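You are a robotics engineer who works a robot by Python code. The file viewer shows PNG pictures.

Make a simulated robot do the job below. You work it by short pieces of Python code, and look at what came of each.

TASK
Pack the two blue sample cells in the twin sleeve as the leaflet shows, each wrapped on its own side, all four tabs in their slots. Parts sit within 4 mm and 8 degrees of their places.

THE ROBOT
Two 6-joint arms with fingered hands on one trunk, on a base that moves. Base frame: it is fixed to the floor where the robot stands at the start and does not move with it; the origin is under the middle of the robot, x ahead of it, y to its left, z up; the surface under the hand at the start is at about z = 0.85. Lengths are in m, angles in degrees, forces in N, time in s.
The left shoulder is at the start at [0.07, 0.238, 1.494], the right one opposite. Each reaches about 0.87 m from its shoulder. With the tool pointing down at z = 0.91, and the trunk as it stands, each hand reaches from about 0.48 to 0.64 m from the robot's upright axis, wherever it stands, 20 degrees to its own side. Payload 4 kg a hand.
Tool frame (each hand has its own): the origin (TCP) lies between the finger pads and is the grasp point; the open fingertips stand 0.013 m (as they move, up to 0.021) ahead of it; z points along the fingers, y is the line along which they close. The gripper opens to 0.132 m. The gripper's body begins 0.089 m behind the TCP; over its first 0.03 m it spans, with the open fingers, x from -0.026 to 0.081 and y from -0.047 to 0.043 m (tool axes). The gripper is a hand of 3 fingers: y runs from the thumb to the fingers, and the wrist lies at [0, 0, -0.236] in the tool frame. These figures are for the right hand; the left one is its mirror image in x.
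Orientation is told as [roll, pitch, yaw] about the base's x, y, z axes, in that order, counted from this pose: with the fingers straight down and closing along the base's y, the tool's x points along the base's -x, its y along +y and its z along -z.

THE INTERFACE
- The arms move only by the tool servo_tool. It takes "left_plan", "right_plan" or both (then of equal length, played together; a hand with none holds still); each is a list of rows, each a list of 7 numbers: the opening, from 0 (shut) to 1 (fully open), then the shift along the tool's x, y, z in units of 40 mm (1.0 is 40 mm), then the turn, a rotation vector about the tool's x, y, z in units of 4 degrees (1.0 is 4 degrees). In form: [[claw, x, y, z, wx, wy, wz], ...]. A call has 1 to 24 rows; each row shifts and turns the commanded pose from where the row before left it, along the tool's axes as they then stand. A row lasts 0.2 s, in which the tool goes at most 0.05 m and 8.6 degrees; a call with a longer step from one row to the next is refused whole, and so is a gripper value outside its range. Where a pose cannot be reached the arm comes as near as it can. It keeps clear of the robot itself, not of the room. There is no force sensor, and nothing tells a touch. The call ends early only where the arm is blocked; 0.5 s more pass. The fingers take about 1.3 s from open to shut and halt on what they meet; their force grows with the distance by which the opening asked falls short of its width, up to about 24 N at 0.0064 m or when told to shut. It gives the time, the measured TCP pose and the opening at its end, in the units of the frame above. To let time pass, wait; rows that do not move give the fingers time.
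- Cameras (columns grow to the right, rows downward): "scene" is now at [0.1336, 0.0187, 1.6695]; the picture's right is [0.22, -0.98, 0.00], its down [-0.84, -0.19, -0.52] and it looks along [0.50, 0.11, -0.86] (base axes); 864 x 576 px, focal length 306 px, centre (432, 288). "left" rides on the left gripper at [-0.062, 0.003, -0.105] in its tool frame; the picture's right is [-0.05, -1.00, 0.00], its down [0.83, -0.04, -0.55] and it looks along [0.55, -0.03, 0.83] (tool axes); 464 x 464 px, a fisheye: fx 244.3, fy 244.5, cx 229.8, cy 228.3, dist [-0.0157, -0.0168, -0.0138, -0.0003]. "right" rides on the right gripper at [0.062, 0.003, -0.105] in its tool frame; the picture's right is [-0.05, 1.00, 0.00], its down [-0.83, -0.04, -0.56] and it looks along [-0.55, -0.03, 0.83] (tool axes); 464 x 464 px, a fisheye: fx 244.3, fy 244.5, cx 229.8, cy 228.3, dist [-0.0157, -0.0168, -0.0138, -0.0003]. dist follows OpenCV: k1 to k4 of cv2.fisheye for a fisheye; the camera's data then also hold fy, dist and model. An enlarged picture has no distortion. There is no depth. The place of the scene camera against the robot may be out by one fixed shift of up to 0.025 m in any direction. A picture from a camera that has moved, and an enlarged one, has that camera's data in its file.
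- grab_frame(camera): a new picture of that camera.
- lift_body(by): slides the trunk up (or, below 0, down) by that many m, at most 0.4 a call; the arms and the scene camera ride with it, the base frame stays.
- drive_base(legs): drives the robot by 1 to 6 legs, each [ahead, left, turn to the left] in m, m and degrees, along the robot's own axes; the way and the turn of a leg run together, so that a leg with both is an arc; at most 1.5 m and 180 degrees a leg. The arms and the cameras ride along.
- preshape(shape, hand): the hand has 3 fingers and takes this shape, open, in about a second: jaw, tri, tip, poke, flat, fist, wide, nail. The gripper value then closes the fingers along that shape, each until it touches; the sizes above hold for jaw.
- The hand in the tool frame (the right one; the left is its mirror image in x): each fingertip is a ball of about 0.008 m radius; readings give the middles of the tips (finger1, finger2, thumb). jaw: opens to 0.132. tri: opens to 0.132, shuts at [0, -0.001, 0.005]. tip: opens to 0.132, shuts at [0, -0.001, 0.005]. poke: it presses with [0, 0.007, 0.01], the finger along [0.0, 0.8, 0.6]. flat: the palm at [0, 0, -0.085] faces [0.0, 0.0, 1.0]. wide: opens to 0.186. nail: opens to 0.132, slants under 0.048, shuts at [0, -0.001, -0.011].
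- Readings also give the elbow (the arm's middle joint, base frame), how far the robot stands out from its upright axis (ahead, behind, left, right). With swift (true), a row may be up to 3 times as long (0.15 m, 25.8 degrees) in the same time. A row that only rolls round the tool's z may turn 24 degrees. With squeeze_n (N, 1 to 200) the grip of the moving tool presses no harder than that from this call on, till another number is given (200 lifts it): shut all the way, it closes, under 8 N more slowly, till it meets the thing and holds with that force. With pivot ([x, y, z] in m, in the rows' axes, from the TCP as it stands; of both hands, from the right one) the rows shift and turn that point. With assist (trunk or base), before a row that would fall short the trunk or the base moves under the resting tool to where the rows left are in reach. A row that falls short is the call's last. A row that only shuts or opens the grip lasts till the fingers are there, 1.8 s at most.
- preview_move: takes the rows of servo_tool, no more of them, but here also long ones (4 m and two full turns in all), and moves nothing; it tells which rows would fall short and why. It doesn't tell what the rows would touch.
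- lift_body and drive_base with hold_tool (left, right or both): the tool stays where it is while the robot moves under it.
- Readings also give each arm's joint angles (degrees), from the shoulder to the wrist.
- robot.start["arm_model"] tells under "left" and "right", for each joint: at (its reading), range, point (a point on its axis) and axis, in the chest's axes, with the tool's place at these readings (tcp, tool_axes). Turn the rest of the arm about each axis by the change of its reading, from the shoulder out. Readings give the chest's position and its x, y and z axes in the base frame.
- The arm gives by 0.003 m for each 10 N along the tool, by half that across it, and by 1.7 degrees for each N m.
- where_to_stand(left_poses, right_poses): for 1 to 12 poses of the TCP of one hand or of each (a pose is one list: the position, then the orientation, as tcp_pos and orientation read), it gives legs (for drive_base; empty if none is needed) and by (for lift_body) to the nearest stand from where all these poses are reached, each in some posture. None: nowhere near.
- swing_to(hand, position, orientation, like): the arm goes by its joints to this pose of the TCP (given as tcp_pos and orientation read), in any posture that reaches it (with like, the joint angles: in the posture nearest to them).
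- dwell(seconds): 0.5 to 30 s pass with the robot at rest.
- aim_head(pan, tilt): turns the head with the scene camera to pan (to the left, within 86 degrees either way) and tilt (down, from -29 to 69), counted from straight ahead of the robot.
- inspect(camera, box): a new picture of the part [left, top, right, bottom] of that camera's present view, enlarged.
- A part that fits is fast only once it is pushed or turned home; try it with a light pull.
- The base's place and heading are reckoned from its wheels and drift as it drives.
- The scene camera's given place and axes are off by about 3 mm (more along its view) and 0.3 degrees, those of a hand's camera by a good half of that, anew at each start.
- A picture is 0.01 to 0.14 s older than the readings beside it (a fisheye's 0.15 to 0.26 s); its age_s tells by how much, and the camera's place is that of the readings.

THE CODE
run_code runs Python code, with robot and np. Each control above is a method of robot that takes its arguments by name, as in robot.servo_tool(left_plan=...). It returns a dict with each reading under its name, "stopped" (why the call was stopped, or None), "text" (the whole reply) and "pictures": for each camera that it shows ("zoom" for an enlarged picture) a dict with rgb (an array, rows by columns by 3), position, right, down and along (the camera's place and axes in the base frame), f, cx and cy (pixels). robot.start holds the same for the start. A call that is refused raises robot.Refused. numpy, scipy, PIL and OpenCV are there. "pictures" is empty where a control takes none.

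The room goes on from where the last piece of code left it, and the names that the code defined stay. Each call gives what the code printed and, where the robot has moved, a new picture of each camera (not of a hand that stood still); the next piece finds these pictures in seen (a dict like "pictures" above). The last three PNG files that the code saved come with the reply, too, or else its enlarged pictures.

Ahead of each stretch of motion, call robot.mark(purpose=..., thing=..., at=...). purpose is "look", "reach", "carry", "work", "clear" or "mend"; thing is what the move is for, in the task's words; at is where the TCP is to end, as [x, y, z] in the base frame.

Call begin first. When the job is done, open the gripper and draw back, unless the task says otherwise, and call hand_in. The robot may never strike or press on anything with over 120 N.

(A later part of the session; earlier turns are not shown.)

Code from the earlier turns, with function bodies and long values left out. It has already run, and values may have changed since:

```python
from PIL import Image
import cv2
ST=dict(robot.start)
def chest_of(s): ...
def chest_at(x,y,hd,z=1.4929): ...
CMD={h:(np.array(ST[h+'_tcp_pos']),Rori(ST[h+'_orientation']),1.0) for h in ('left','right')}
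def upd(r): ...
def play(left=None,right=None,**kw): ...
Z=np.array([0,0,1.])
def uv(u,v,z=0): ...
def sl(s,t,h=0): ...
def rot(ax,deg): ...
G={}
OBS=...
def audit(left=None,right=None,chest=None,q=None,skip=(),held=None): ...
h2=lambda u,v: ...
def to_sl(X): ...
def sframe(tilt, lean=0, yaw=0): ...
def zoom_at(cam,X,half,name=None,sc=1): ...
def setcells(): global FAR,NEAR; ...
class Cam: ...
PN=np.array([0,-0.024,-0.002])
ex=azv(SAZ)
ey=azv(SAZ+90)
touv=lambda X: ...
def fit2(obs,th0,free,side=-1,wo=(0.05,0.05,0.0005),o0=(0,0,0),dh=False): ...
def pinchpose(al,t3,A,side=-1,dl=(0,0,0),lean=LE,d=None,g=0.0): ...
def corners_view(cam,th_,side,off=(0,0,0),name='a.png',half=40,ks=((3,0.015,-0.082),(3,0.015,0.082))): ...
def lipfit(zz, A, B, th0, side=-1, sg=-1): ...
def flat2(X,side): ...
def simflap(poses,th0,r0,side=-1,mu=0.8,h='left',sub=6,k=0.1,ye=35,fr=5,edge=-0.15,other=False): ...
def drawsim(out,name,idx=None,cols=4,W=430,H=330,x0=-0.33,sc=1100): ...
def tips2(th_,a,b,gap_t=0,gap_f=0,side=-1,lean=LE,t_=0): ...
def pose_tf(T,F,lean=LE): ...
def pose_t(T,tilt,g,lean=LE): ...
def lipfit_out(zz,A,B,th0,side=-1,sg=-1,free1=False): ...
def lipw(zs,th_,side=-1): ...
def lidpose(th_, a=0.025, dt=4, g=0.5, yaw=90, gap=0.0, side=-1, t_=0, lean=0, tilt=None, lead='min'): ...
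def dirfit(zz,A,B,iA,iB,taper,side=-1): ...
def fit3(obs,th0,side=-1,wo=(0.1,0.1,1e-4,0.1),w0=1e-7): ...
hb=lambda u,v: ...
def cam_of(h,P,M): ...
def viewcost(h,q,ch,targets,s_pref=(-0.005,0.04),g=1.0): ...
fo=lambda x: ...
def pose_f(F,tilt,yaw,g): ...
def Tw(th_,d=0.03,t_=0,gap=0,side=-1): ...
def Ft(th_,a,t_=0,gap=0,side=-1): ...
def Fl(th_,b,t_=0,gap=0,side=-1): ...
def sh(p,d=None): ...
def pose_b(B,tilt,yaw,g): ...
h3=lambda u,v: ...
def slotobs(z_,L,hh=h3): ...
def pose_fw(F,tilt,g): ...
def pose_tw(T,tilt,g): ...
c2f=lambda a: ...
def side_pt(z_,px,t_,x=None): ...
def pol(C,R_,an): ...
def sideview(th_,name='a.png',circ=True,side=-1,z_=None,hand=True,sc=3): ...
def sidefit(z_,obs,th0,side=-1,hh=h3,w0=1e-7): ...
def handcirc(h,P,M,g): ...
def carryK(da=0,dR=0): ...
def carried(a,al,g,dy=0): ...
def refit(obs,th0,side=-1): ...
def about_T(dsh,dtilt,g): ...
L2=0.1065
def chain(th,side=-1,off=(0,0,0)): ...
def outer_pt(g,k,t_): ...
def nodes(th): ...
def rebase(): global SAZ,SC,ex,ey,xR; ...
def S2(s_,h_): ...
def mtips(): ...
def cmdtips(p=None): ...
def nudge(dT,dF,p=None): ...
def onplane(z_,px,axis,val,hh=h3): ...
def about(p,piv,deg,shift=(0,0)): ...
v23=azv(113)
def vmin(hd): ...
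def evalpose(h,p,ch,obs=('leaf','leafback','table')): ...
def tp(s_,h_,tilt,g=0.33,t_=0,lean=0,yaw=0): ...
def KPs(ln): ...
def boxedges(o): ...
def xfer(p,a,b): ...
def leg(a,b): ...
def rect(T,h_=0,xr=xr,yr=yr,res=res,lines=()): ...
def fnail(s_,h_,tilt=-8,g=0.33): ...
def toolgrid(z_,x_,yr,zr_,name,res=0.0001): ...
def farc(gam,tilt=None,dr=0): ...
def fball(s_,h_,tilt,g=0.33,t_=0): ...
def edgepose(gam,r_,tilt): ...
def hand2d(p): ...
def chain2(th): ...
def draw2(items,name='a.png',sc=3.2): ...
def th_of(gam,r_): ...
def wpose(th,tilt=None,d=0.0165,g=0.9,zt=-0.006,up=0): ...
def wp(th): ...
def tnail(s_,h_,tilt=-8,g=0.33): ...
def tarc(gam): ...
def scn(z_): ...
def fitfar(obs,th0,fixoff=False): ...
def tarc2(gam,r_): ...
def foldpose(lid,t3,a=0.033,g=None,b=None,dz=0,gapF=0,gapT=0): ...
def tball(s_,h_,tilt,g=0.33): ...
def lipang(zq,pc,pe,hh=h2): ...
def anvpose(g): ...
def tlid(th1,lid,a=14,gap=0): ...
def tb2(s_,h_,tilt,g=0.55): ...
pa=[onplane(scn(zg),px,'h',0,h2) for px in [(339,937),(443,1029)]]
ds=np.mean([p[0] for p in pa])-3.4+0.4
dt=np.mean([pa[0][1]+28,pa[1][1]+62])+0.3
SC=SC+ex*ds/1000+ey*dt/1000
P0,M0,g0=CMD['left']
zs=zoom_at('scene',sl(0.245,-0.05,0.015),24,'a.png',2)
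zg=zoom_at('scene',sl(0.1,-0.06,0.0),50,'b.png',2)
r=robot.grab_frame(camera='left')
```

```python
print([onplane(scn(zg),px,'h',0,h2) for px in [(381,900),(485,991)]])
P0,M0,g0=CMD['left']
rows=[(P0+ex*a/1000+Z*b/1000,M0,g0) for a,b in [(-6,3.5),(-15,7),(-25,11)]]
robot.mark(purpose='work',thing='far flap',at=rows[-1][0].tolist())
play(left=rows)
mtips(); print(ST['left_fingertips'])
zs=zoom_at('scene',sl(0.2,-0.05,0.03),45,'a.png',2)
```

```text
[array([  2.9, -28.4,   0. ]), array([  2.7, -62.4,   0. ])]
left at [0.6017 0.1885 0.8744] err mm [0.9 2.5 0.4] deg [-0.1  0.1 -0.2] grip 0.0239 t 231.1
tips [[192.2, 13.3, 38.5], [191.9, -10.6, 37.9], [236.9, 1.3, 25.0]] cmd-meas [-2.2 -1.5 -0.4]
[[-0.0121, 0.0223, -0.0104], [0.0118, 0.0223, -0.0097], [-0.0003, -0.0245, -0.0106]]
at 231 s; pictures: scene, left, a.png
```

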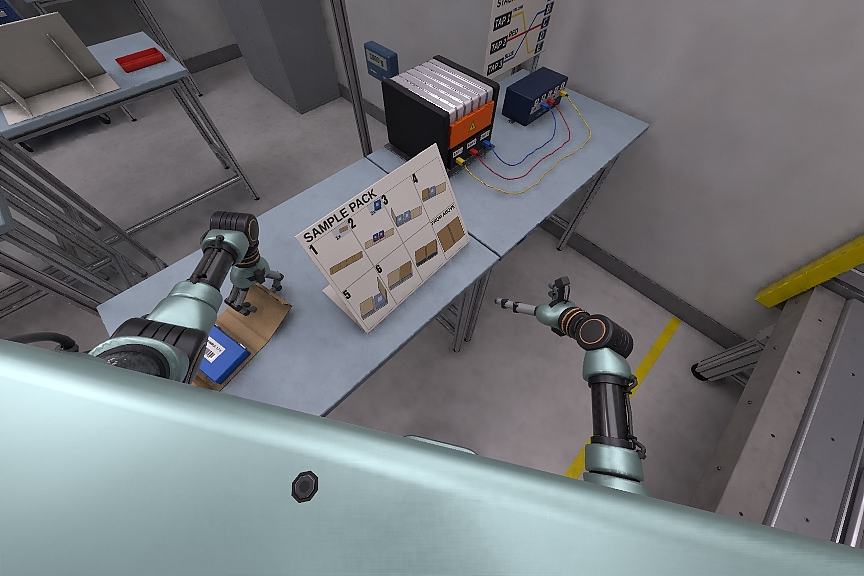

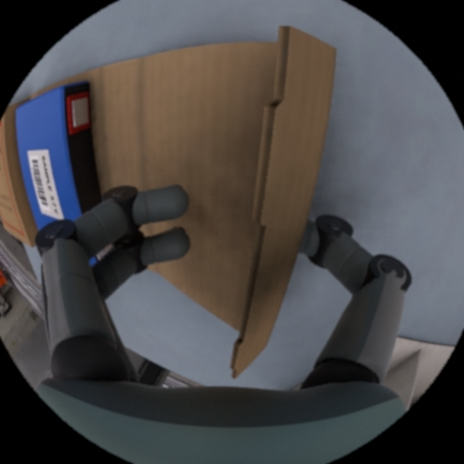

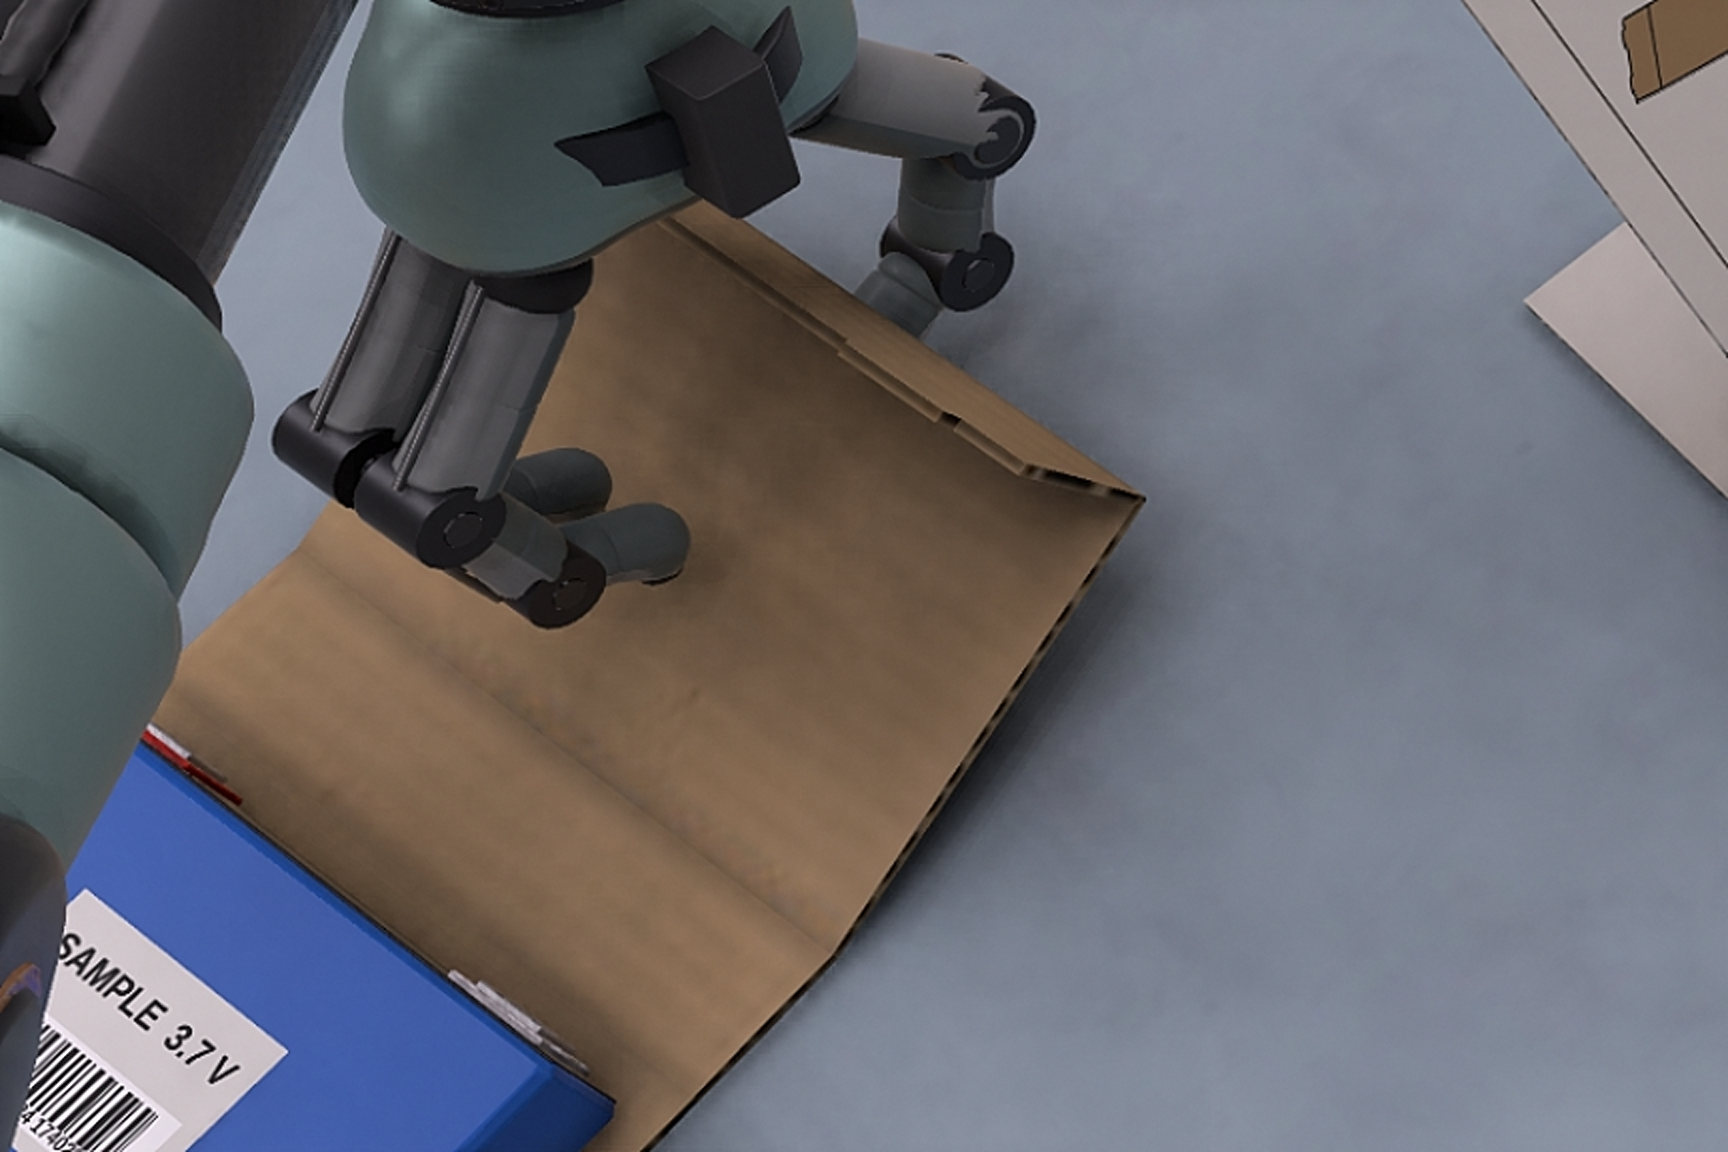

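```python
lipang(scn(zs),(1141,498),(1029,471)); print(onplane(scn(zs),(834,957),'t',-0.082,h2))
arc=[(0,26,17,.33),(0,35,20,.33),(2,46,20,.36),(4,58,20,.39),(7,70,20,.42)]
rows=[tb2(*tlid(a,b,c),-17,g) for a,b,c,g in arc]
print([np.round(tlid(a,b,c),1).tolist() for a,b,c,g in arc]); audit(left=rows)
robot.mark(purpose='work',thing='far flap',at=rows[-1][0].tolist())
play(left=rows)
mtips(); print(ST['left_fingertips'])
zs=zoom_at('scene',sl(0.15,-0.05,0.05),55,'a.png',2)
```

```text
crease [248.  -82.   31.4] edge [235.7 -79.5  59.9] len 31.0 abs angle 113.3
[146.4 -82.   -3.4]
[[233.5, 28.3], [225.4, 39.5], [216.1, 54.7], [203.2, 68.8], [187.7, 80.6]]
left 5 rows; unreachable 0 margin 15.6 maxstep 6.0 end q [  0.  48.   0.  81.  40. -99. 153.]
  clear {'table': 0.008, 'glass': 0.246, 'leaf': 0.08, 'leafback': 0.111, 'leafbase': 0.119, 'cellN': 0.134, 'cellF': 0.045}
  arm-arm 0.345 at row 0
left at [0.5527 0.1522 0.938 ] err mm [0.2 1.7 1.4] deg [ 0.2 -0.1 -0.2] grip 0.0546 t 232.9
tips [[116.3, 13.7, 102.3], [116.7, -11.2, 102.0], [188.3, 1.0, 80.0]] cmd-meas [-1.2 -1.3 -1.4]
[[-0.0124, 0.0365, -0.0064], [0.0125, 0.036, -0.0063], [0.0002, -0.0389, -0.0059]]
at 233 s; pictures: scene, left, a.png
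```

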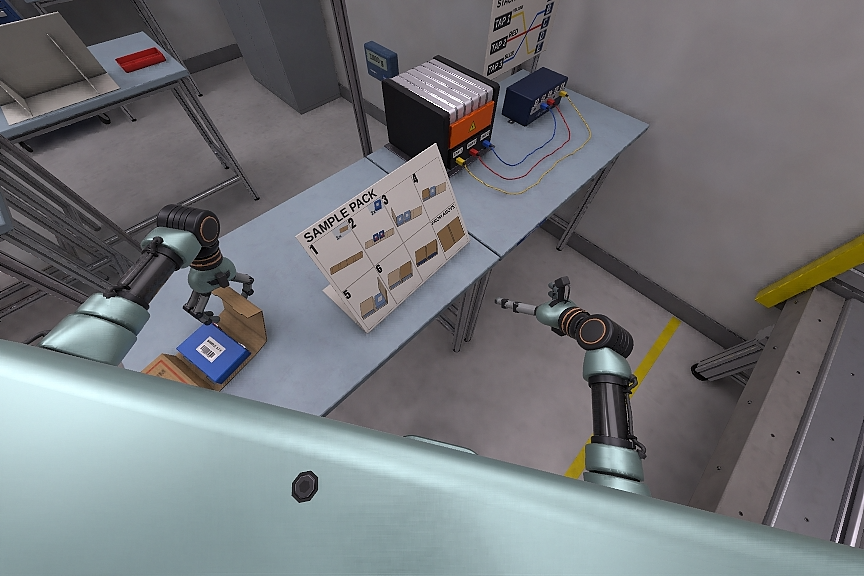

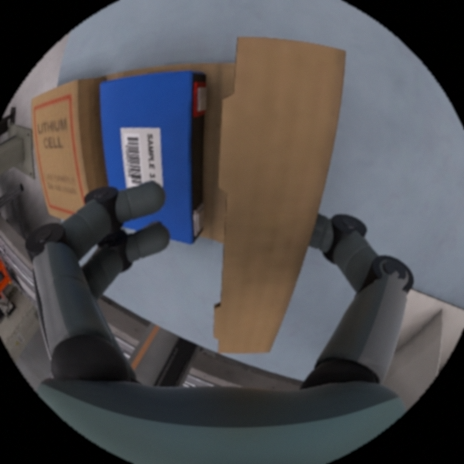

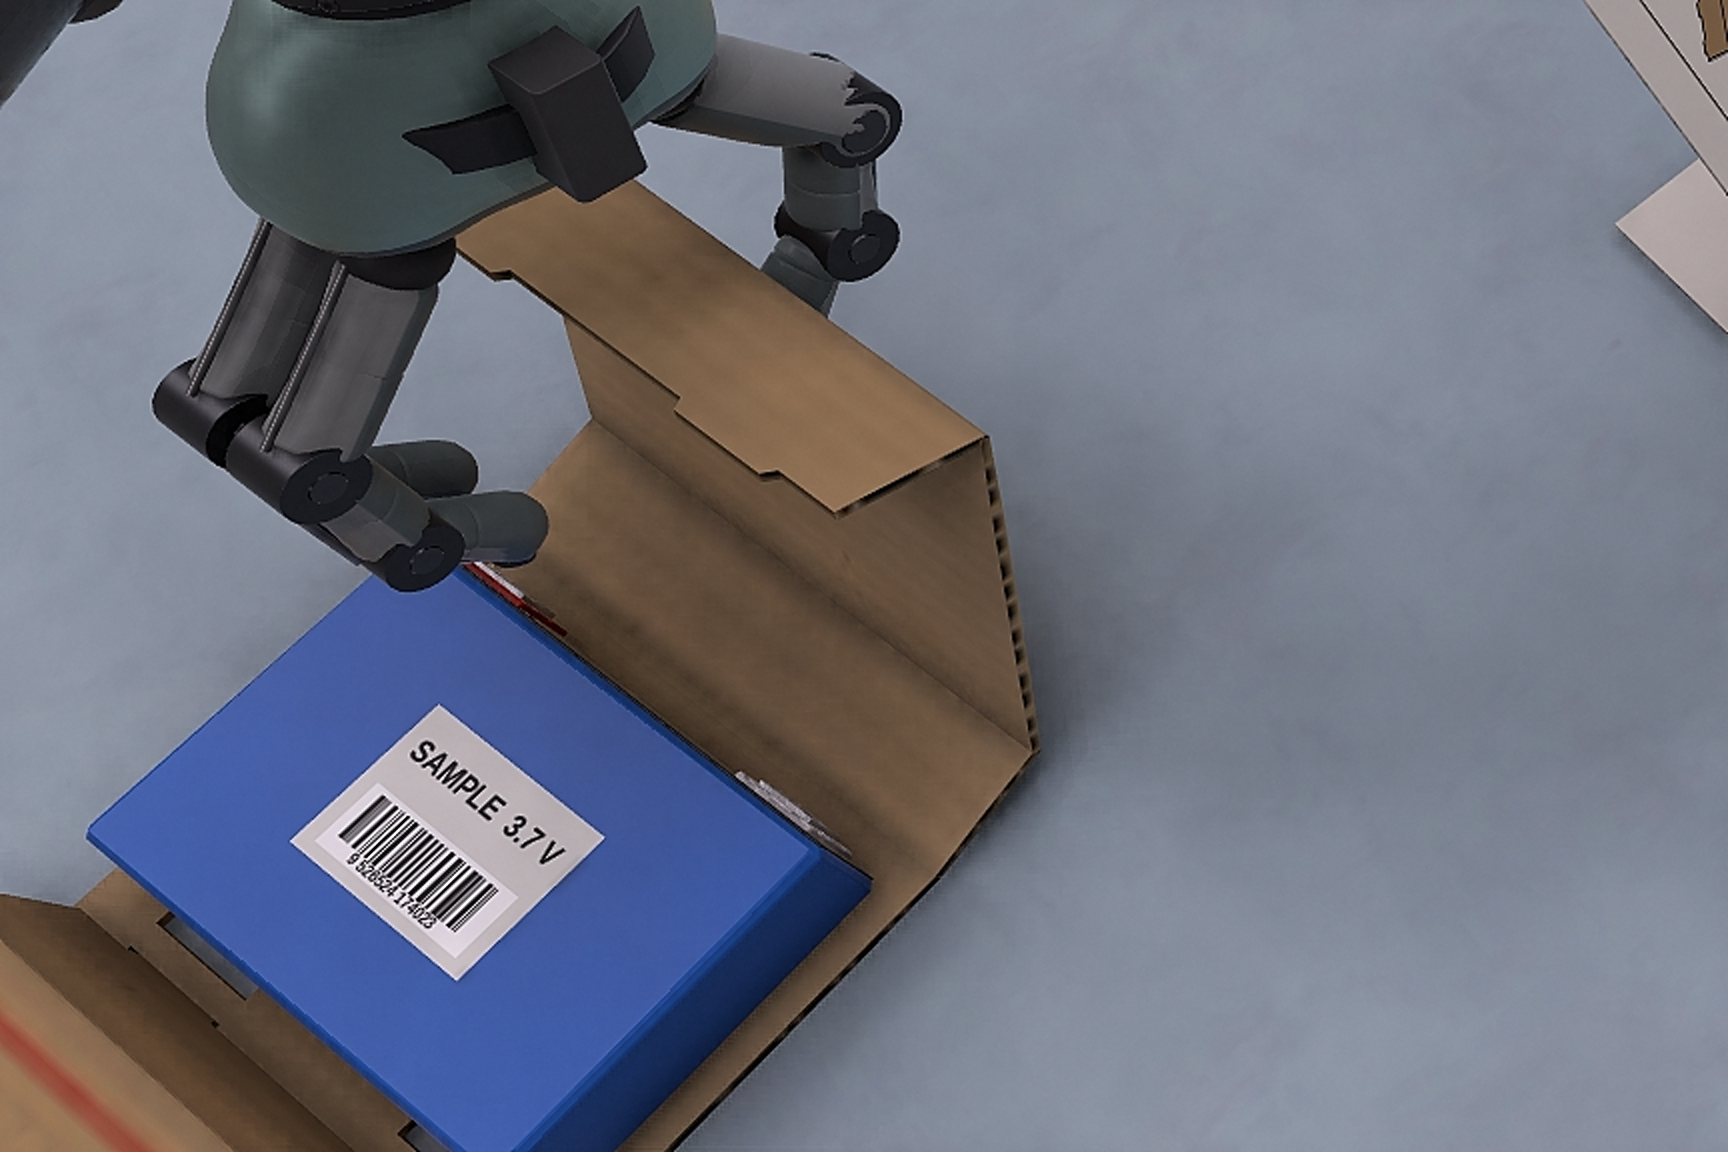

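```python
def farside(z_,c1,c2,ap,le=None):
    q=scn(z_); p=[onplane(q,x,'t',-0.0835,h2) for x in (c1,c2,ap)]+([onplane(q,le,'t',-0.081,h2)] if le else [])
    an=[np.degrees(np.arctan2(b[2]-a[2],b[0]-a[0]))%360 for a,b in zip(p[:-1],p[1:])]; L=[np.hypot(b[2]-a[2],b[0]-a[0]) for a,b in zip(p[:-1],p[1:])]
    print('pts',[x[[0,2]].tolist() for x in p],'abs',np.round(an,1),'rel',np.round(np.diff([0]+an),1),'len',np.round(L,1))
farside(zs,(938,878),(1036,752),(985,438),(838,514))
print([onplane(scn(zs),px,'h',0,h2) for px in [(155,921),(247,1000),(397,1134)]])
```

```text
pts [[111.9, -1.7], [146.6, 5.6], [189.5, 102.2], [158.8, 114.5]] abs [ 11.9  66.1 158.2] rel [11.9 54.2 92.1] len [ 35.5 105.7  33.1]
[array([ 4.3, 63.3,  0. ]), array([ 4.3, 28.2,  0. ]), array([  3.5, -28.3,   0. ])]
at 233 s; pictures: none, as the robot has not moved
```

```python
def tlid(th1,lid,a=14,gap=0):
    X=to_sl(chain([th1,lid-th1,94],1)(2,L2-a/1000,0,-0.012-gap/1000)); return X[0],X[2]
print(tlid(12,66,20))
arc=[(17,74,20),(23,83,20),(29,93,20),(35,104,20)]
rows=[tb2(*tlid(a,b,c),-17,0.42) for a,b,c in arc]
print([np.round(tlid(a,b,c),1).tolist() for a,b,c in arc]); audit(left=rows)
robot.mark(purpose='work',thing='far flap',at=rows[-1][0].tolist())
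play(left=rows)
mtips(); print(ST['left_fingertips'])
zs=zoom_at('scene',sl(0.11,-0.05,0.06),55,'a.png',2)
```

```text
(np.float64(192.48826055772108), np.float64(80.73576820322847))
[[180.9, 89.3], [166.6, 97.1], [149.9, 102.9], [131.3, 105.6]]
left 4 rows; unreachable 0 margin 10.7 maxstep 7.0 end q [-17.  65.   0.  91.  59. -89. 161.]
  clear {'table': 0.073, 'glass': 0.259, 'leaf': 0.118, 'leafback': 0.179, 'leafbase': 0.186, 'cellN': 0.105, 'cellF': 0.063}
  arm-arm 0.345 at row 0
left at [0.509  0.1182 0.962 ] err mm [1.7 1.4 0.3] deg [ 0.2  0.1 -0.2] grip 0.0549 t 234.3
tips [[61.0, 12.5, 126.5], [61.4, -12.4, 126.1], [130.5, 0.0, 106.0]] cmd-meas [-2.3 -0.1 -0.3]
[[-0.0124, 0.0365, -0.0064], [0.0125, 0.036, -0.0063], [0.0, -0.0359, -0.0072]]
at 234 s; pictures: scene, left, a.png
```

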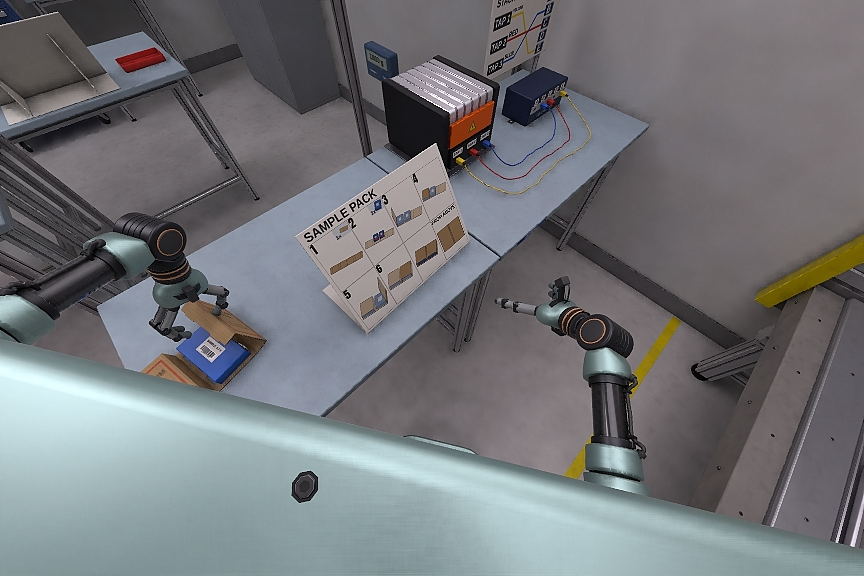

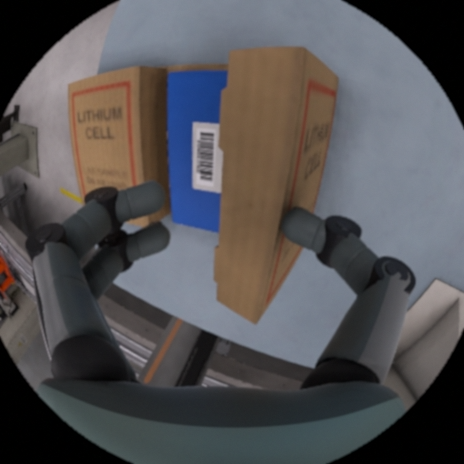

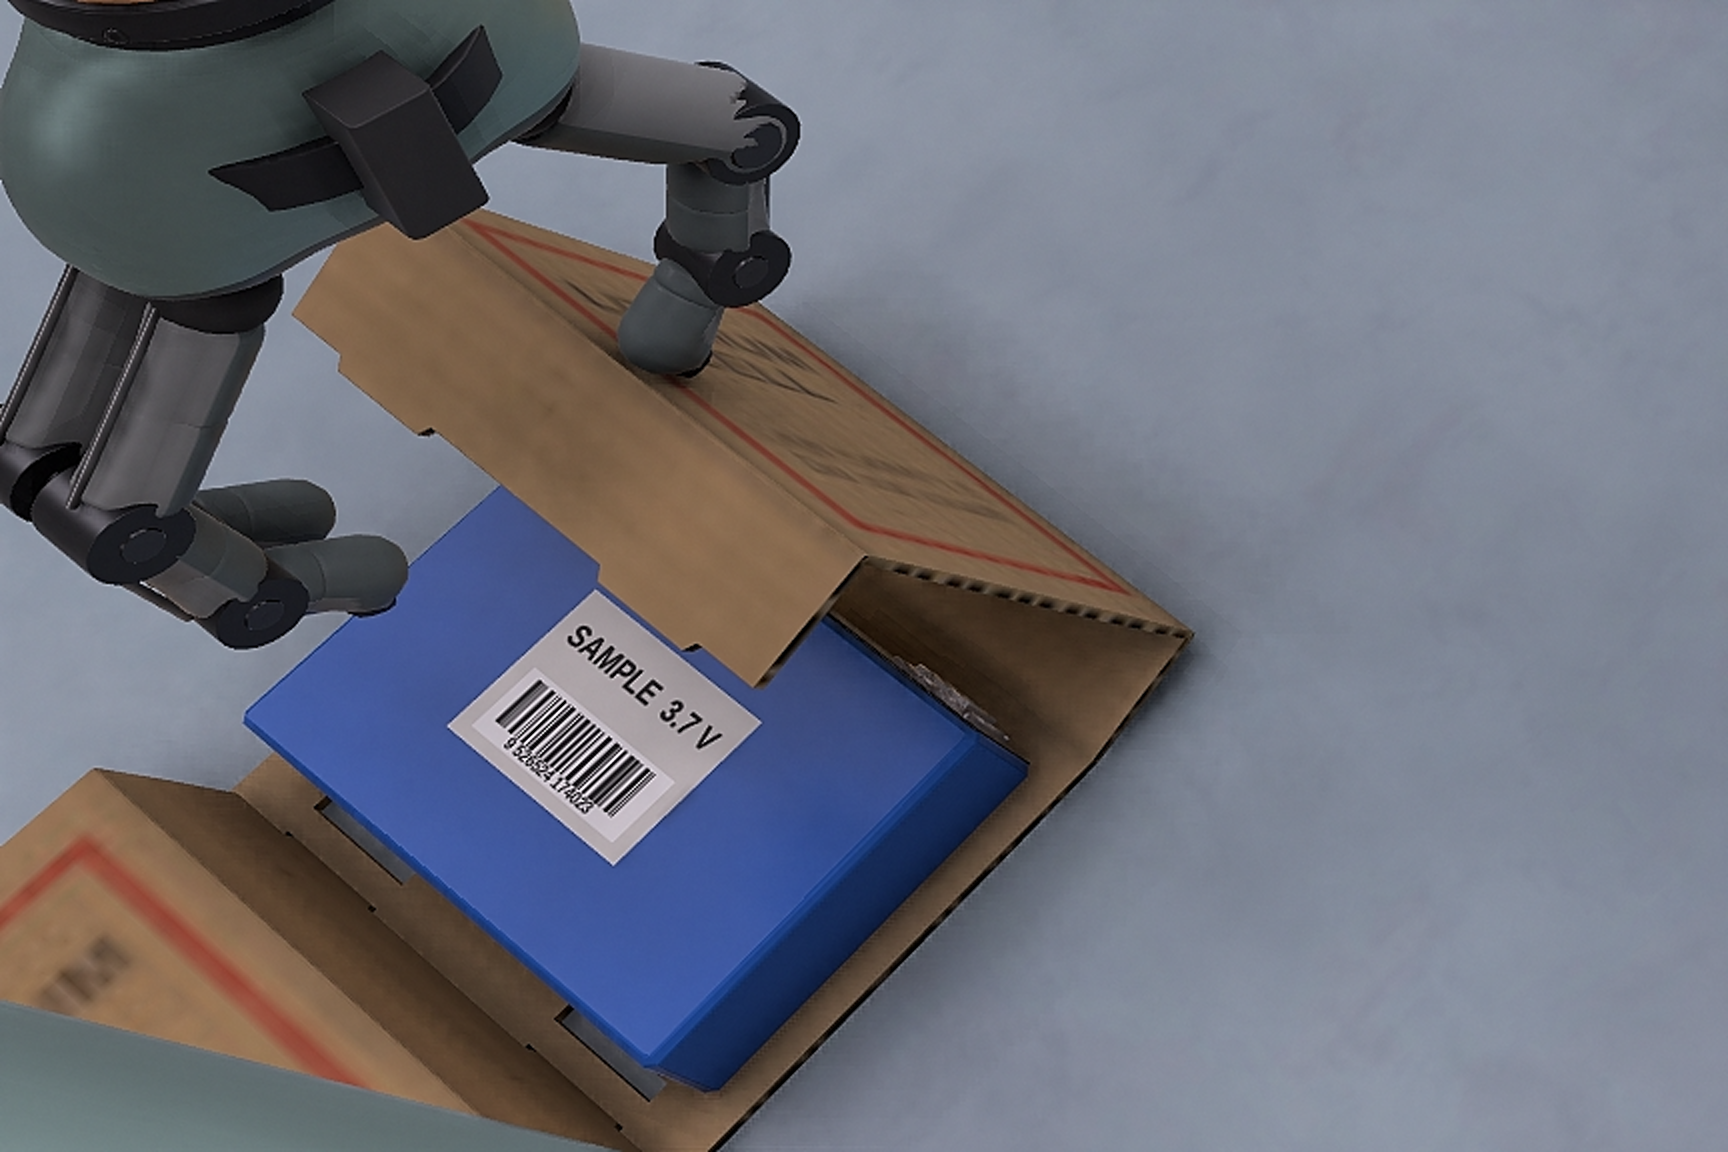

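```python
farside(zs,(1094,762),(1188,637),(868,560),(762,685))
print([onplane(scn(zs),px,'h',0,h2) for px in [(313,807),(403,884),(554,1018),(649,1101)]])
```

```text
pts [[111.7, -1.2], [145.5, 7.0], [118.9, 108.3], [88.1, 99.8]] abs [ 13.6 104.7 195.4] rel [13.6 91.1 90.7] len [ 34.8 104.7  32. ]
[array([ 3.9, 62.9,  0. ]), array([ 4. , 28.5,  0. ]), array([  3.3, -28.1,   0. ]), array([  3.1, -62.3,   0. ])]
at 234 s; pictures: none, as the robot has not moved
```

```python
def tlid(th1,lid,a=14,gap=0):
    X=to_sl(chain([th1,lid-th1,94],1)(2,L2-a/1000,0,-0.0112-gap/1000)); return X[0],X[2]
arc=[(13,102,16,.47),(12,101,28,.52),(12,101,40,.57),(12,102,44,.60),(13,105,44,.60),(19,112,44,.60),(25,119,44,.60),(31,126,44,.60)]
rows=[tb2(*tlid(a,b,c),-17,g) for a,b,c,g in arc]
print([np.round(tlid(a,b,c),1).tolist() for a,b,c,g in arc]); audit(left=rows)
robot.mark(purpose='work',thing='far flap',at=rows[-1][0].tolist())
play(left=rows)
mtips(); print(ST['left_fingertips'])
zs=zoom_at('scene',sl(0.11,-0.05,0.06),55,'a.png',2)
```

```text
[[138.2, 97.1], [142.3, 84.9], [144.5, 73.1], [144.2, 69.1], [140.8, 69.5], [132.1, 71.8], [123.3, 73.1], [114.5, 73.3]]
left 8 rows; unreachable 0 margin 10.5 maxstep 3.0 end q [-23.  67.   0.  90.  62. -83. 162.]
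  clear {'table': 0.064, 'glass': 0.269, 'leaf': 0.144, 'leafback': 0.209, 'leafbase': 0.212, 'cellN': 0.073, 'cellF': 0.038}
  arm-arm 0.345 at row 0
left at [0.4874 0.1054 0.9414] err mm [ 0.1  3.5 -2. ] deg [ 0.1 -0.1 -0.1] grip 0.0794 t 236.3
tips [[21.8, 15.0, 98.4], [21.8, -9.1, 98.5], [115.9, 2.4, 70.8]] cmd-meas [-2.2 -2.7  2. ]
[[-0.0122, 0.048, 0.0048], [0.0119, 0.048, 0.0047], [0.0003, -0.0501, 0.0038]]
at 236 s; pictures: scene, left, a.png
```

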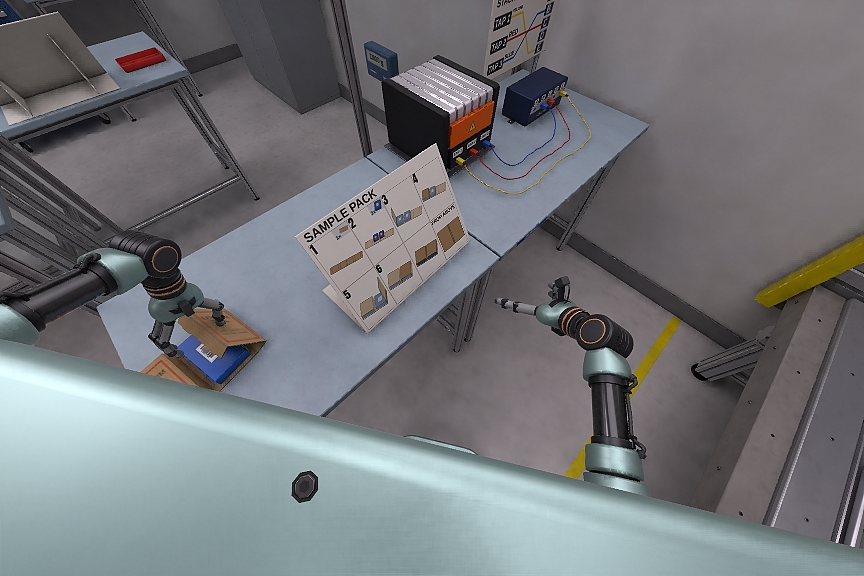

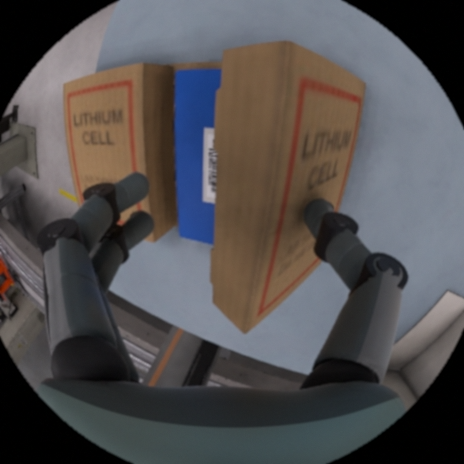

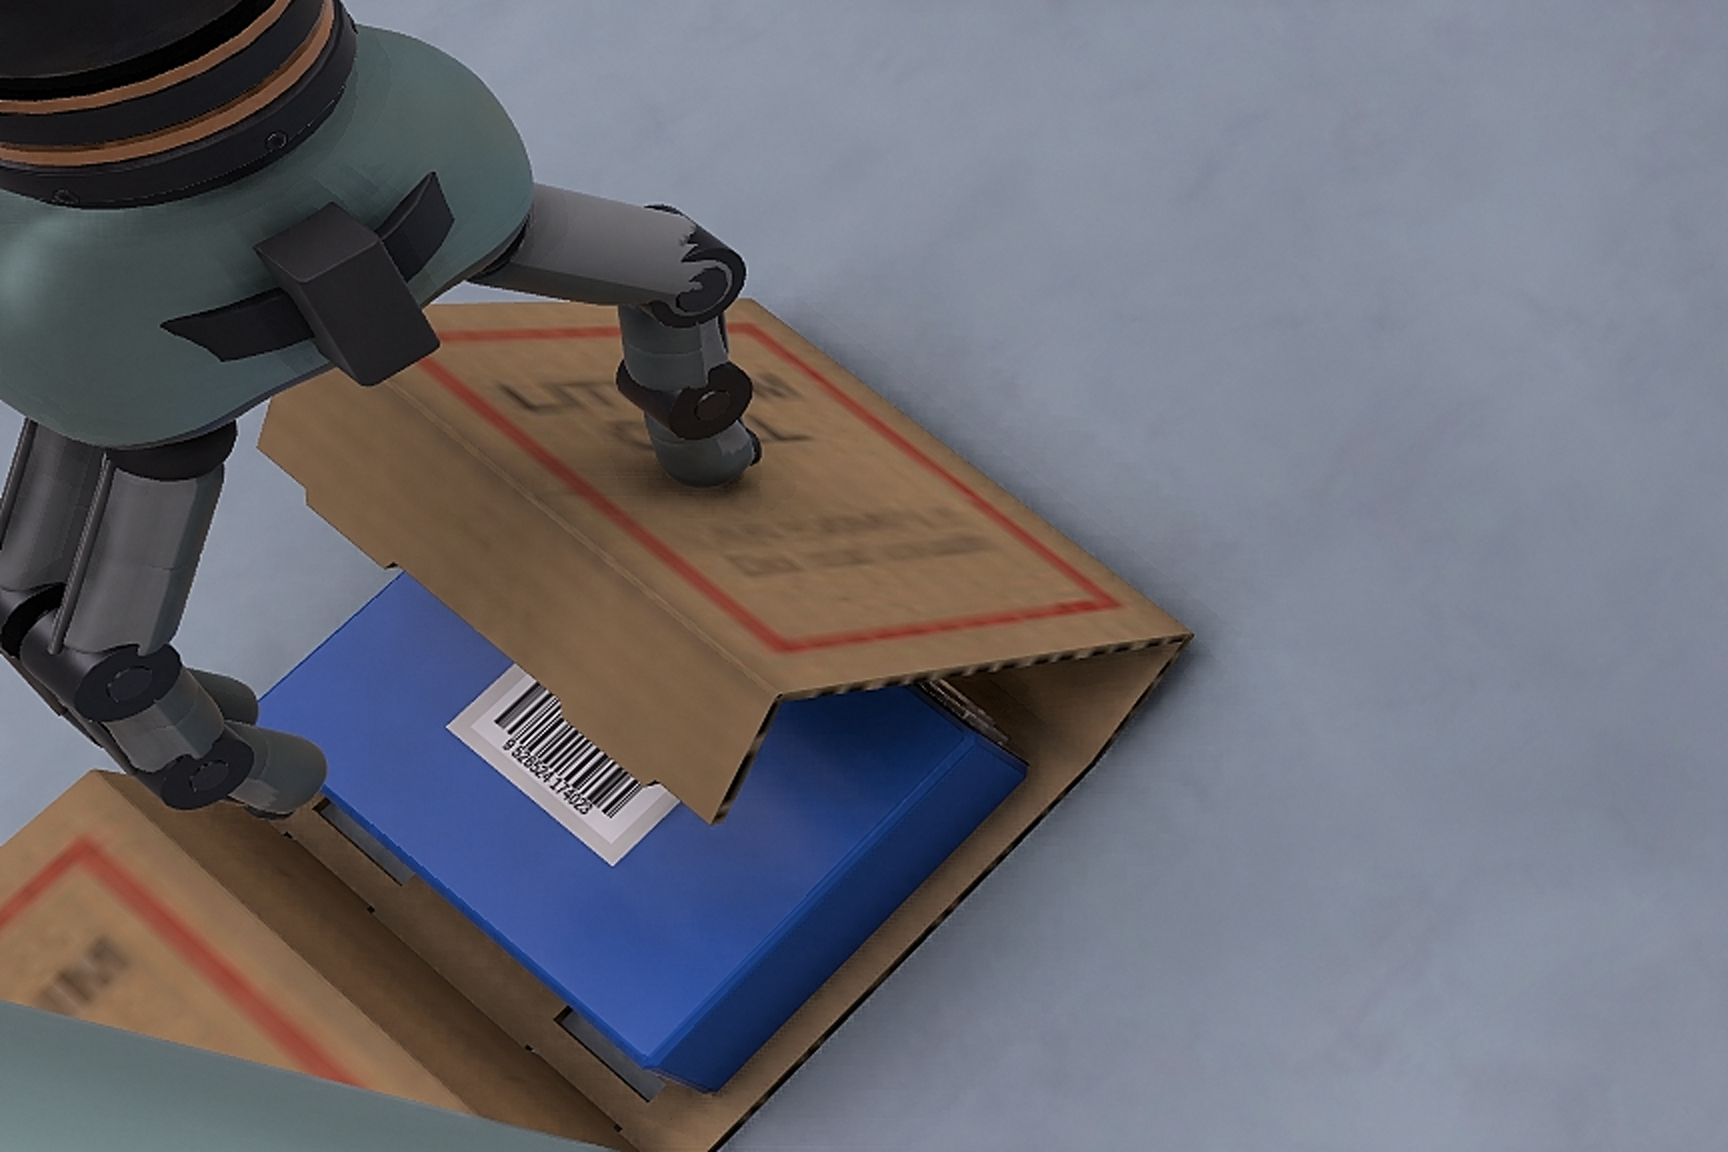

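```python
farside(zs,(1094,762),(1186,638),(779,698),(716,822))
print([onplane(scn(zs),px,'h',0,h2) for px in [(403,884),(554,1018),(649,1101)]])
print(chest_of(ST)[0], ST['robot x, y, heading'], touv(SC) if callable(touv) else None)
```

```text
pts [[111.6, -1.1], [145.0, 7.3], [87.9, 96.2], [61.5, 78.3]] abs [ 14.1 122.7 214.1] rel [ 14.1 108.6  91.4] len [ 34.4 105.7  31.9]
[array([ 3.9, 28.5,  0. ]), array([  3.2, -28.1,   0. ]), array([  3. , -62.3,   0. ])]
[ 0.8307 -0.4391  1.43  ] [0.8274, -0.4406, 56.7] (0.423, -0.112)
at 236 s; pictures: none, as the robot has not moved
```

```python
print({k:(touv(v[0]),round(v[0][2],3),np.round(v[2],3).tolist()) for k,v in OBS.items()})
print(ST['stands out'],ST['trunk travel left (down, up)'],ST['right_joint angles'],ST['right_tcp_pos'],ST['right_orientation'],ST['left_joint angles'])
print([ (hd,round(vmin(hd),3)) for hd in (57,70,85,100,113,120,127,135)])
print(G['left']['rg'],G['right']['rg'])
```

```text
{'table': ((1.266, -0.074), np.float64(0.83), [0.967, 0.324, 0.019]), 'glass': ((1.27, 0.29), np.float64(1.0), [1.0, 0.017, 1.0]), 'leaf': ((0.98, -0.237), np.float64(0.985), [0.215, 0.153, 0.004]), 'leafback': ((0.986, -0.198), np.float64(0.95), [0.165, 0.06, 0.1]), 'leafbase': ((0.986, -0.228), np.float64(0.851), [0.212, 0.102, 0.004]), 'cellN': ((0.366, -0.126), np.float64(0.866), [0.074, 0.045, 0.013]), 'cellF': ((0.481, -0.098), np.float64(0.866), [0.074, 0.045, 0.013])}
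[0.599, 0.251, 0.661, 0.299] [-0.876, 0.064] [-5.2, 0.5, 0.0, 95.6, 35.2, -50.1, 51.4] [1.242, -0.0649, 0.9327] [-10.2, 50.4, -102.3] [-24.3, 68.2, 0.0, 90.3, 62.2, -81.7, 161.6]
[(57, np.float64(-0.701)), (70, np.float64(-0.699)), (85, np.float64(-0.69)), (100, np.float64(-0.663)), (113, np.float64(-0.64)), (120, np.float64(-0.654)), (127, np.float64(-0.664)), (135, np.float64(-0.681))]
[[ -66.  170.]
 [ -23.  147.]
 [   0.    0.]
 [   2.  144.]
 [-164.  164.]
 [-115.  115.]
 [-172.  172.]] [[ -66.  170.]
 [ -23.  147.]
 [   0.    0.]
 [   2.  144.]
 [-164.  164.]
 [-115.  115.]
 [-172.  172.]]
at 236 s; pictures: none, as the robot has not moved
```

```python
def two(T,F,side,lean=0):
    # thumb ball T and finger balls F as (s,h) in mm; side=+1: thumb on the +s side
    T=sl(T[0]/1000,0,T[1]/1000); F=sl(F[0]/1000,0,F[1]/1000); v=(T-F)*side; w=np.linalg.norm(v)/2
    M=sframe(np.degrees(np.arctan2(v[2],v@ex)),0,180 if side>0 else 0); M=rot(M[:,1]*-side,lean)@M
    return ((T+F)/2-M[:,2]*0.0045,M,float((w-0.0085)/0.066))
print(two((123,28),(18,45),1,15)[1][:,2]@ey, two((-123,28),(-18,45),-1,15)[1][:,2]@ey)
def poses(lean):
    Ls=[two((-126,25),(-30,46),-1,lean),two((-145,15),(-65,82),-1,lean),two((-124,28),(-18,45),-1,lean)]
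    Rs=[two((157,12),(55,71),1,lean),two((145,15),(70,85),1,lean),two((124,28),(18,45),1,lean),two((140,70),(45,100),1,lean)]
    return Ls,Rs
res=[]
for lean in (0,):
  Ls,Rs=poses(lean)
  for hd in (105,113,120,127):
    for u in (0.40,0.45,0.50,0.55,0.6):
      for v in (-0.68,-0.71):
        for cz in (1.43,1.38):
            X=uv(u,v); ch=chest_at(X[0],X[1],hd,cz)
            sc=[evalpose('left',p,ch)[0] for p in Ls]+[evalpose('right',p,ch)[0] for p in Rs]
            res.append((round(min(sc),1),lean,hd,u,v,cz,np.round(sc).tolist()))
res.sort(reverse=True)
for r_ in res[:25]: print(r_)
```

```text
0.25881904510252074 0.2588190451025208
(np.float64(-0.3), 0, 127, 0.55, -0.68, 1.43, [5.0, 14.0, -0.0, 14.0, -0.0, 6.0, 19.0])
(np.float64(-0.6), 0, 127, 0.55, -0.71, 1.38, [9.0, 14.0, 4.0, 14.0, -1.0, 13.0, 18.0])
(np.float64(-2.5), 0, 127, 0.6, -0.68, 1.43, [17.0, 6.0, 16.0, 11.0, -2.0, 1.0, 8.0])
(np.float64(-3.7), 0, 127, 0.6, -0.71, 1.38, [15.0, 7.0, 14.0, 11.0, -4.0, 8.0, 17.0])
(np.float64(-6.1), 0, 127, 0.55, -0.68, 1.38, [-0.0, 24.0, -6.0, 13.0, -1.0, 1.0, 14.0])
(np.float64(-6.8), 0, 127, 0.6, -0.68, 1.38, [18.0, 20.0, 12.0, 10.0, -4.0, -7.0, 5.0])
(np.float64(-8.1), 0, 120, 0.5, -0.68, 1.38, [-2.0, 26.0, -8.0, 18.0, 3.0, -3.0, 13.0])
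(np.float64(-8.2), 0, 113, 0.45, -0.68, 1.38, [-2.0, 29.0, -8.0, 14.0, -2.0, -6.0, 10.0])
(np.float64(-10.1), 0, 127, 0.5, -0.71, 1.38, [-6.0, 18.0, -10.0, 17.0, 3.0, 23.0, 15.0])
(np.float64(-12.0), 0, 120, 0.55, -0.68, 1.38, [17.0, 26.0, 10.0, 14.0, -0.0, -12.0, -0.0])
(np.float64(-14.8), 0, 127, 0.5, -0.68, 1.43, [-11.0, 18.0, -15.0, 17.0, 3.0, 16.0, 20.0])
(np.float64(-15.0), 0, 120, 0.6, -0.68, 1.38, [20.0, 26.0, 19.0, 11.0, -4.0, -15.0, -10.0])
(np.float64(-21.8), 0, 127, 0.45, -0.71, 1.38, [-19.0, 12.0, -22.0, 20.0, 6.0, 20.0, 13.0])
(np.float64(-22.6), 0, 127, 0.5, -0.68, 1.38, [-18.0, 24.0, -23.0, 16.0, 1.0, 13.0, 11.0])
(np.float64(-22.8), 0, 127, 0.4, -0.71, 1.38, [-20.0, -5.0, -23.0, 22.0, 10.0, 18.0, 12.0])
(np.float64(-24.8), 0, 120, 0.45, -0.68, 1.38, [-20.0, 23.0, -25.0, 21.0, 7.0, 9.0, 12.0])
(np.float64(-27.0), 0, 127, 0.45, -0.68, 1.43, [-24.0, 10.0, -27.0, 20.0, 6.0, 25.0, 18.0])
(np.float64(-34.3), 0, 127, 0.4, -0.68, 1.43, [-34.0, -6.0, -22.0, 23.0, 10.0, 24.0, 17.0])
(np.float64(-37.1), 0, 127, 0.45, -0.68, 1.38, [-33.0, 5.0, -37.0, 18.0, 4.0, 16.0, 10.0])
(np.float64(-38.9), 0, 120, 0.4, -0.68, 1.38, [-35.0, 3.0, -39.0, 20.0, 10.0, 18.0, 10.0])
(np.float64(-48.5), 0, 127, 0.4, -0.68, 1.38, [-46.0, -13.0, -48.0, 20.0, 8.0, 15.0, 10.0])
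(-99, 0, 127, 0.6, -0.71, 1.43, [-3.0, -99.0, -99.0, -99.0, -99.0, -99.0, 13.0])
(-99, 0, 127, 0.55, -0.71, 1.43, [1.0, -99.0, -4.0, 6.0, -99.0, 8.0, 21.0])
(-99, 0, 127, 0.5, -0.71, 1.43, [-1.0, 3.0, -99.0, 11.0, -99.0, 17.0, 24.0])
(-99, 0, 127, 0.45, -0.71, 1.43, [-99.0, 7.0, -99.0, 13.0, -99.0, 22.0, 21.0])
at 236 s; pictures: none, as the robot has not moved
```

```python
def wgrip(s_,h_,tilt,g,yaw=90,t_=0):
    M=sframe(tilt,0,yaw); return (sl(s_/1000,t_/1000,h_/1000)-M[:,2]*(-0.011),M,g)
def tR(s_,h_,tilt,g=1.0,lean=0):
    M=sframe(tilt,0,180); M=rot(-M[:,1],lean)@M
    return (sl(s_/1000,0,h_/1000)-M@np.array([0,-(g*0.066+0.009),0.004]),M,g)
print(wgrip(-35,25,30,1,90)[1].T@np.array([ex,ey,Z]).T)
res=[]
for yaw in (90,-90):
  for tl in (25,32):
    Ls=[wgrip(-35,25,tl,1,yaw),wgrip(-55,70,tl,1,yaw)]
    Rs=[tR(158,9,-30),tR(150,25,-35),tR(124,28,-14),two((124,26),(18,45),1),two((124,26),(35,45),1)]
    for hd in (120,127,134):
      for so in (-0.06,-0.04,-0.02,0.0,0.02):
        for v in (-0.685,-0.71):
          for cz in (1.43,1.39):
            # stand on the line s=so
            k=(v-(sl(so,0,0)@v23))/(ey@v23); X=sl(so,k,0)+ex*k*np.tan(np.radians(126.7-hd)); ch=chest_at(X[0],X[1],hd,cz)
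            E=[evalpose('left',p,ch) for p in Ls]+[evalpose('right',p,ch) for p in Rs]; sc=[e[0] for e in E]
            res.append((round(float(min(sc)),1),yaw,tl,hd,so,touv(X),cz,np.round(sc).tolist(),None if E[0][1] is None else E[0][1].round().tolist(),None if E[2][1] is None else E[2][1].round().tolist()))
res.sort(key=lambda r:-r[0])
for r_ in res[:22]: print(r_)
```

```text
[[-0.866  0.    -0.5  ]
 [ 0.     1.     0.   ]
 [ 0.5    0.    -0.866]]
(8.1, 90, 32, 120, -0.02, (0.475, -0.701), 1.39, [8.0, 9.0, 16.0, 17.0, 11.0, 13.0, 18.0], [33.0, -11.0, 0.0, 47.0, 23.0, -75.0, 7.0], [41.0, -1.0, 0.0, 42.0, 29.0, -88.0, -98.0])
(6.8, 90, 25, 120, 0.0, (0.495, -0.701), 1.39, [7.0, 8.0, 14.0, 16.0, 7.0, 9.0, 13.0], [34.0, -11.0, 0.0, 48.0, 15.0, -78.0, 10.0], [43.0, -3.0, 0.0, 40.0, 28.0, -86.0, -98.0])
(6.8, 90, 32, 120, 0.0, (0.495, -0.701), 1.39, [14.0, 16.0, 14.0, 16.0, 7.0, 9.0, 13.0], [33.0, -9.0, 0.0, 48.0, 25.0, -76.0, 6.0], [43.0, -3.0, 0.0, 40.0, 28.0, -86.0, -98.0])
(6.2, 90, 32, 127, -0.04, (0.525, -0.684), 1.39, [6.0, 6.0, 19.0, 15.0, 8.0, 10.0, 15.0], [37.0, -12.0, 0.0, 42.0, 23.0, -76.0, 2.0], [31.0, 2.0, 0.0, 59.0, 31.0, -91.0, -90.0])
(5.5, 90, 32, 134, -0.06, (0.573, -0.668), 1.39, [7.0, 5.0, 12.0, 9.0, 9.0, 10.0, 16.0], [43.0, -14.0, 0.0, 30.0, 23.0, -74.0, -4.0], [24.0, 4.0, 0.0, 71.0, 34.0, -91.0, -83.0])
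(5.0, 90, 32, 120, -0.04, (0.455, -0.701), 1.43, [7.0, 6.0, 5.0, 8.0, 15.0, 14.0, 13.0], [39.0, -12.0, 0.0, 30.0, 25.0, -64.0, 4.0], [46.0, 1.0, 0.0, 27.0, 31.0, -79.0, -105.0])
(4.1, 90, 25, 127, -0.02, (0.545, -0.684), 1.39, [5.0, 6.0, 18.0, 13.0, 4.0, 6.0, 11.0], [37.0, -13.0, 0.0, 43.0, 15.0, -78.0, 4.0], [32.0, -1.0, 0.0, 58.0, 29.0, -90.0, -89.0])
(4.1, 90, 32, 127, -0.02, (0.545, -0.684), 1.39, [13.0, 14.0, 18.0, 13.0, 4.0, 6.0, 11.0], [37.0, -10.0, 0.0, 41.0, 24.0, -77.0, 0.0], [32.0, -1.0, 0.0, 58.0, 29.0, -90.0, -89.0])
(4.0, 90, 25, 134, -0.04, (0.594, -0.667), 1.39, [6.0, 5.0, 11.0, 8.0, 4.0, 6.0, 11.0], [43.0, -14.0, 0.0, 32.0, 15.0, -76.0, -1.0], [25.0, 2.0, 0.0, 68.0, 31.0, -90.0, -82.0])
(4.0, 90, 32, 134, -0.04, (0.594, -0.667), 1.39, [6.0, 13.0, 11.0, 8.0, 4.0, 6.0, 11.0], [44.0, -12.0, 0.0, 28.0, 25.0, -74.0, -6.0], [25.0, 2.0, 0.0, 68.0, 31.0, -90.0, -82.0])
(3.6, 90, 25, 120, 0.02, (0.515, -0.702), 1.39, [13.0, 15.0, 12.0, 14.0, 4.0, 6.0, 10.0], [34.0, -9.0, 0.0, 49.0, 17.0, -79.0, 9.0], [44.0, -5.0, 0.0, 38.0, 27.0, -84.0, -97.0])
(3.6, 90, 32, 120, 0.02, (0.515, -0.702), 1.39, [20.0, 23.0, 12.0, 14.0, 4.0, 6.0, 10.0], [33.0, -7.0, 0.0, 48.0, 27.0, -77.0, 5.0], [44.0, -5.0, 0.0, 38.0, 27.0, -84.0, -97.0])
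(3.1, 90, 32, 120, -0.06, (0.439, -0.727), 1.39, [6.0, 4.0, 3.0, 5.0, 15.0, 14.0, 13.0], [44.0, -14.0, 0.0, 28.0, 23.0, -66.0, 7.0], [51.0, 3.0, 0.0, 24.0, 32.0, -82.0, -105.0])
(3.0, 90, 25, 120, -0.02, (0.475, -0.701), 1.43, [9.0, 5.0, 3.0, 6.0, 12.0, 11.0, 11.0], [39.0, -12.0, 0.0, 32.0, 16.0, -66.0, 8.0], [47.0, -1.0, 0.0, 24.0, 30.0, -77.0, -105.0])
(3.0, 90, 32, 120, -0.02, (0.475, -0.701), 1.43, [8.0, 12.0, 3.0, 6.0, 12.0, 11.0, 11.0], [38.0, -10.0, 0.0, 31.0, 26.0, -65.0, 2.0], [47.0, -1.0, 0.0, 24.0, 30.0, -77.0, -105.0])
(2.1, 90, 25, 127, -0.02, (0.545, -0.684), 1.43, [2.0, 9.0, 19.0, 15.0, 8.0, 10.0, 14.0], [44.0, -12.0, 0.0, 23.0, 18.0, -65.0, 0.0], [34.0, -1.0, 0.0, 47.0, 30.0, -82.0, -94.0])
(2.1, -90, 25, 120, 0.0, (0.495, -0.701), 1.39, [2.0, 4.0, 14.0, 16.0, 7.0, 9.0, 13.0], [34.0, -11.0, 0.0, 48.0, 15.0, -78.0, -170.0], [43.0, -3.0, 0.0, 40.0, 28.0, -86.0, -98.0])
(1.9, 90, 32, 120, -0.04, (0.455, -0.701), 1.39, [2.0, 2.0, 17.0, 18.0, 15.0, 17.0, 21.0], [33.0, -13.0, 0.0, 47.0, 21.0, -74.0, 8.0], [41.0, 1.0, 0.0, 44.0, 31.0, -89.0, -99.0])
(1.7, 90, 25, 127, -0.04, (0.525, -0.684), 1.43, [2.0, 3.0, 20.0, 16.0, 11.0, 13.0, 18.0], [44.0, -14.0, 0.0, 22.0, 17.0, -64.0, 2.0], [33.0, 2.0, 0.0, 50.0, 31.0, -84.0, -94.0])
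(1.6, 90, 25, 127, 0.0, (0.566, -0.684), 1.43, [2.0, 16.0, 17.0, 14.0, 5.0, 7.0, 11.0], [45.0, -10.0, 0.0, 22.0, 20.0, -66.0, -1.0], [36.0, -3.0, 0.0, 44.0, 28.0, -81.0, -93.0])
(1.4, 90, 25, 120, -0.02, (0.475, -0.701), 1.39, [1.0, 1.0, 16.0, 17.0, 11.0, 13.0, 18.0], [34.0, -13.0, 0.0, 47.0, 14.0, -77.0, 11.0], [41.0, -1.0, 0.0, 42.0, 29.0, -88.0, -98.0])
(1.3, 90, 25, 120, -0.04, (0.459, -0.727), 1.39, [7.0, 4.0, 1.0, 4.0, 13.0, 11.0, 11.0], [45.0, -14.0, 0.0, 29.0, 15.0, -69.0, 11.0], [53.0, 1.0, 0.0, 22.0, 31.0, -80.0, -105.0])
at 236 s; pictures: none, as the robot has not moved
```

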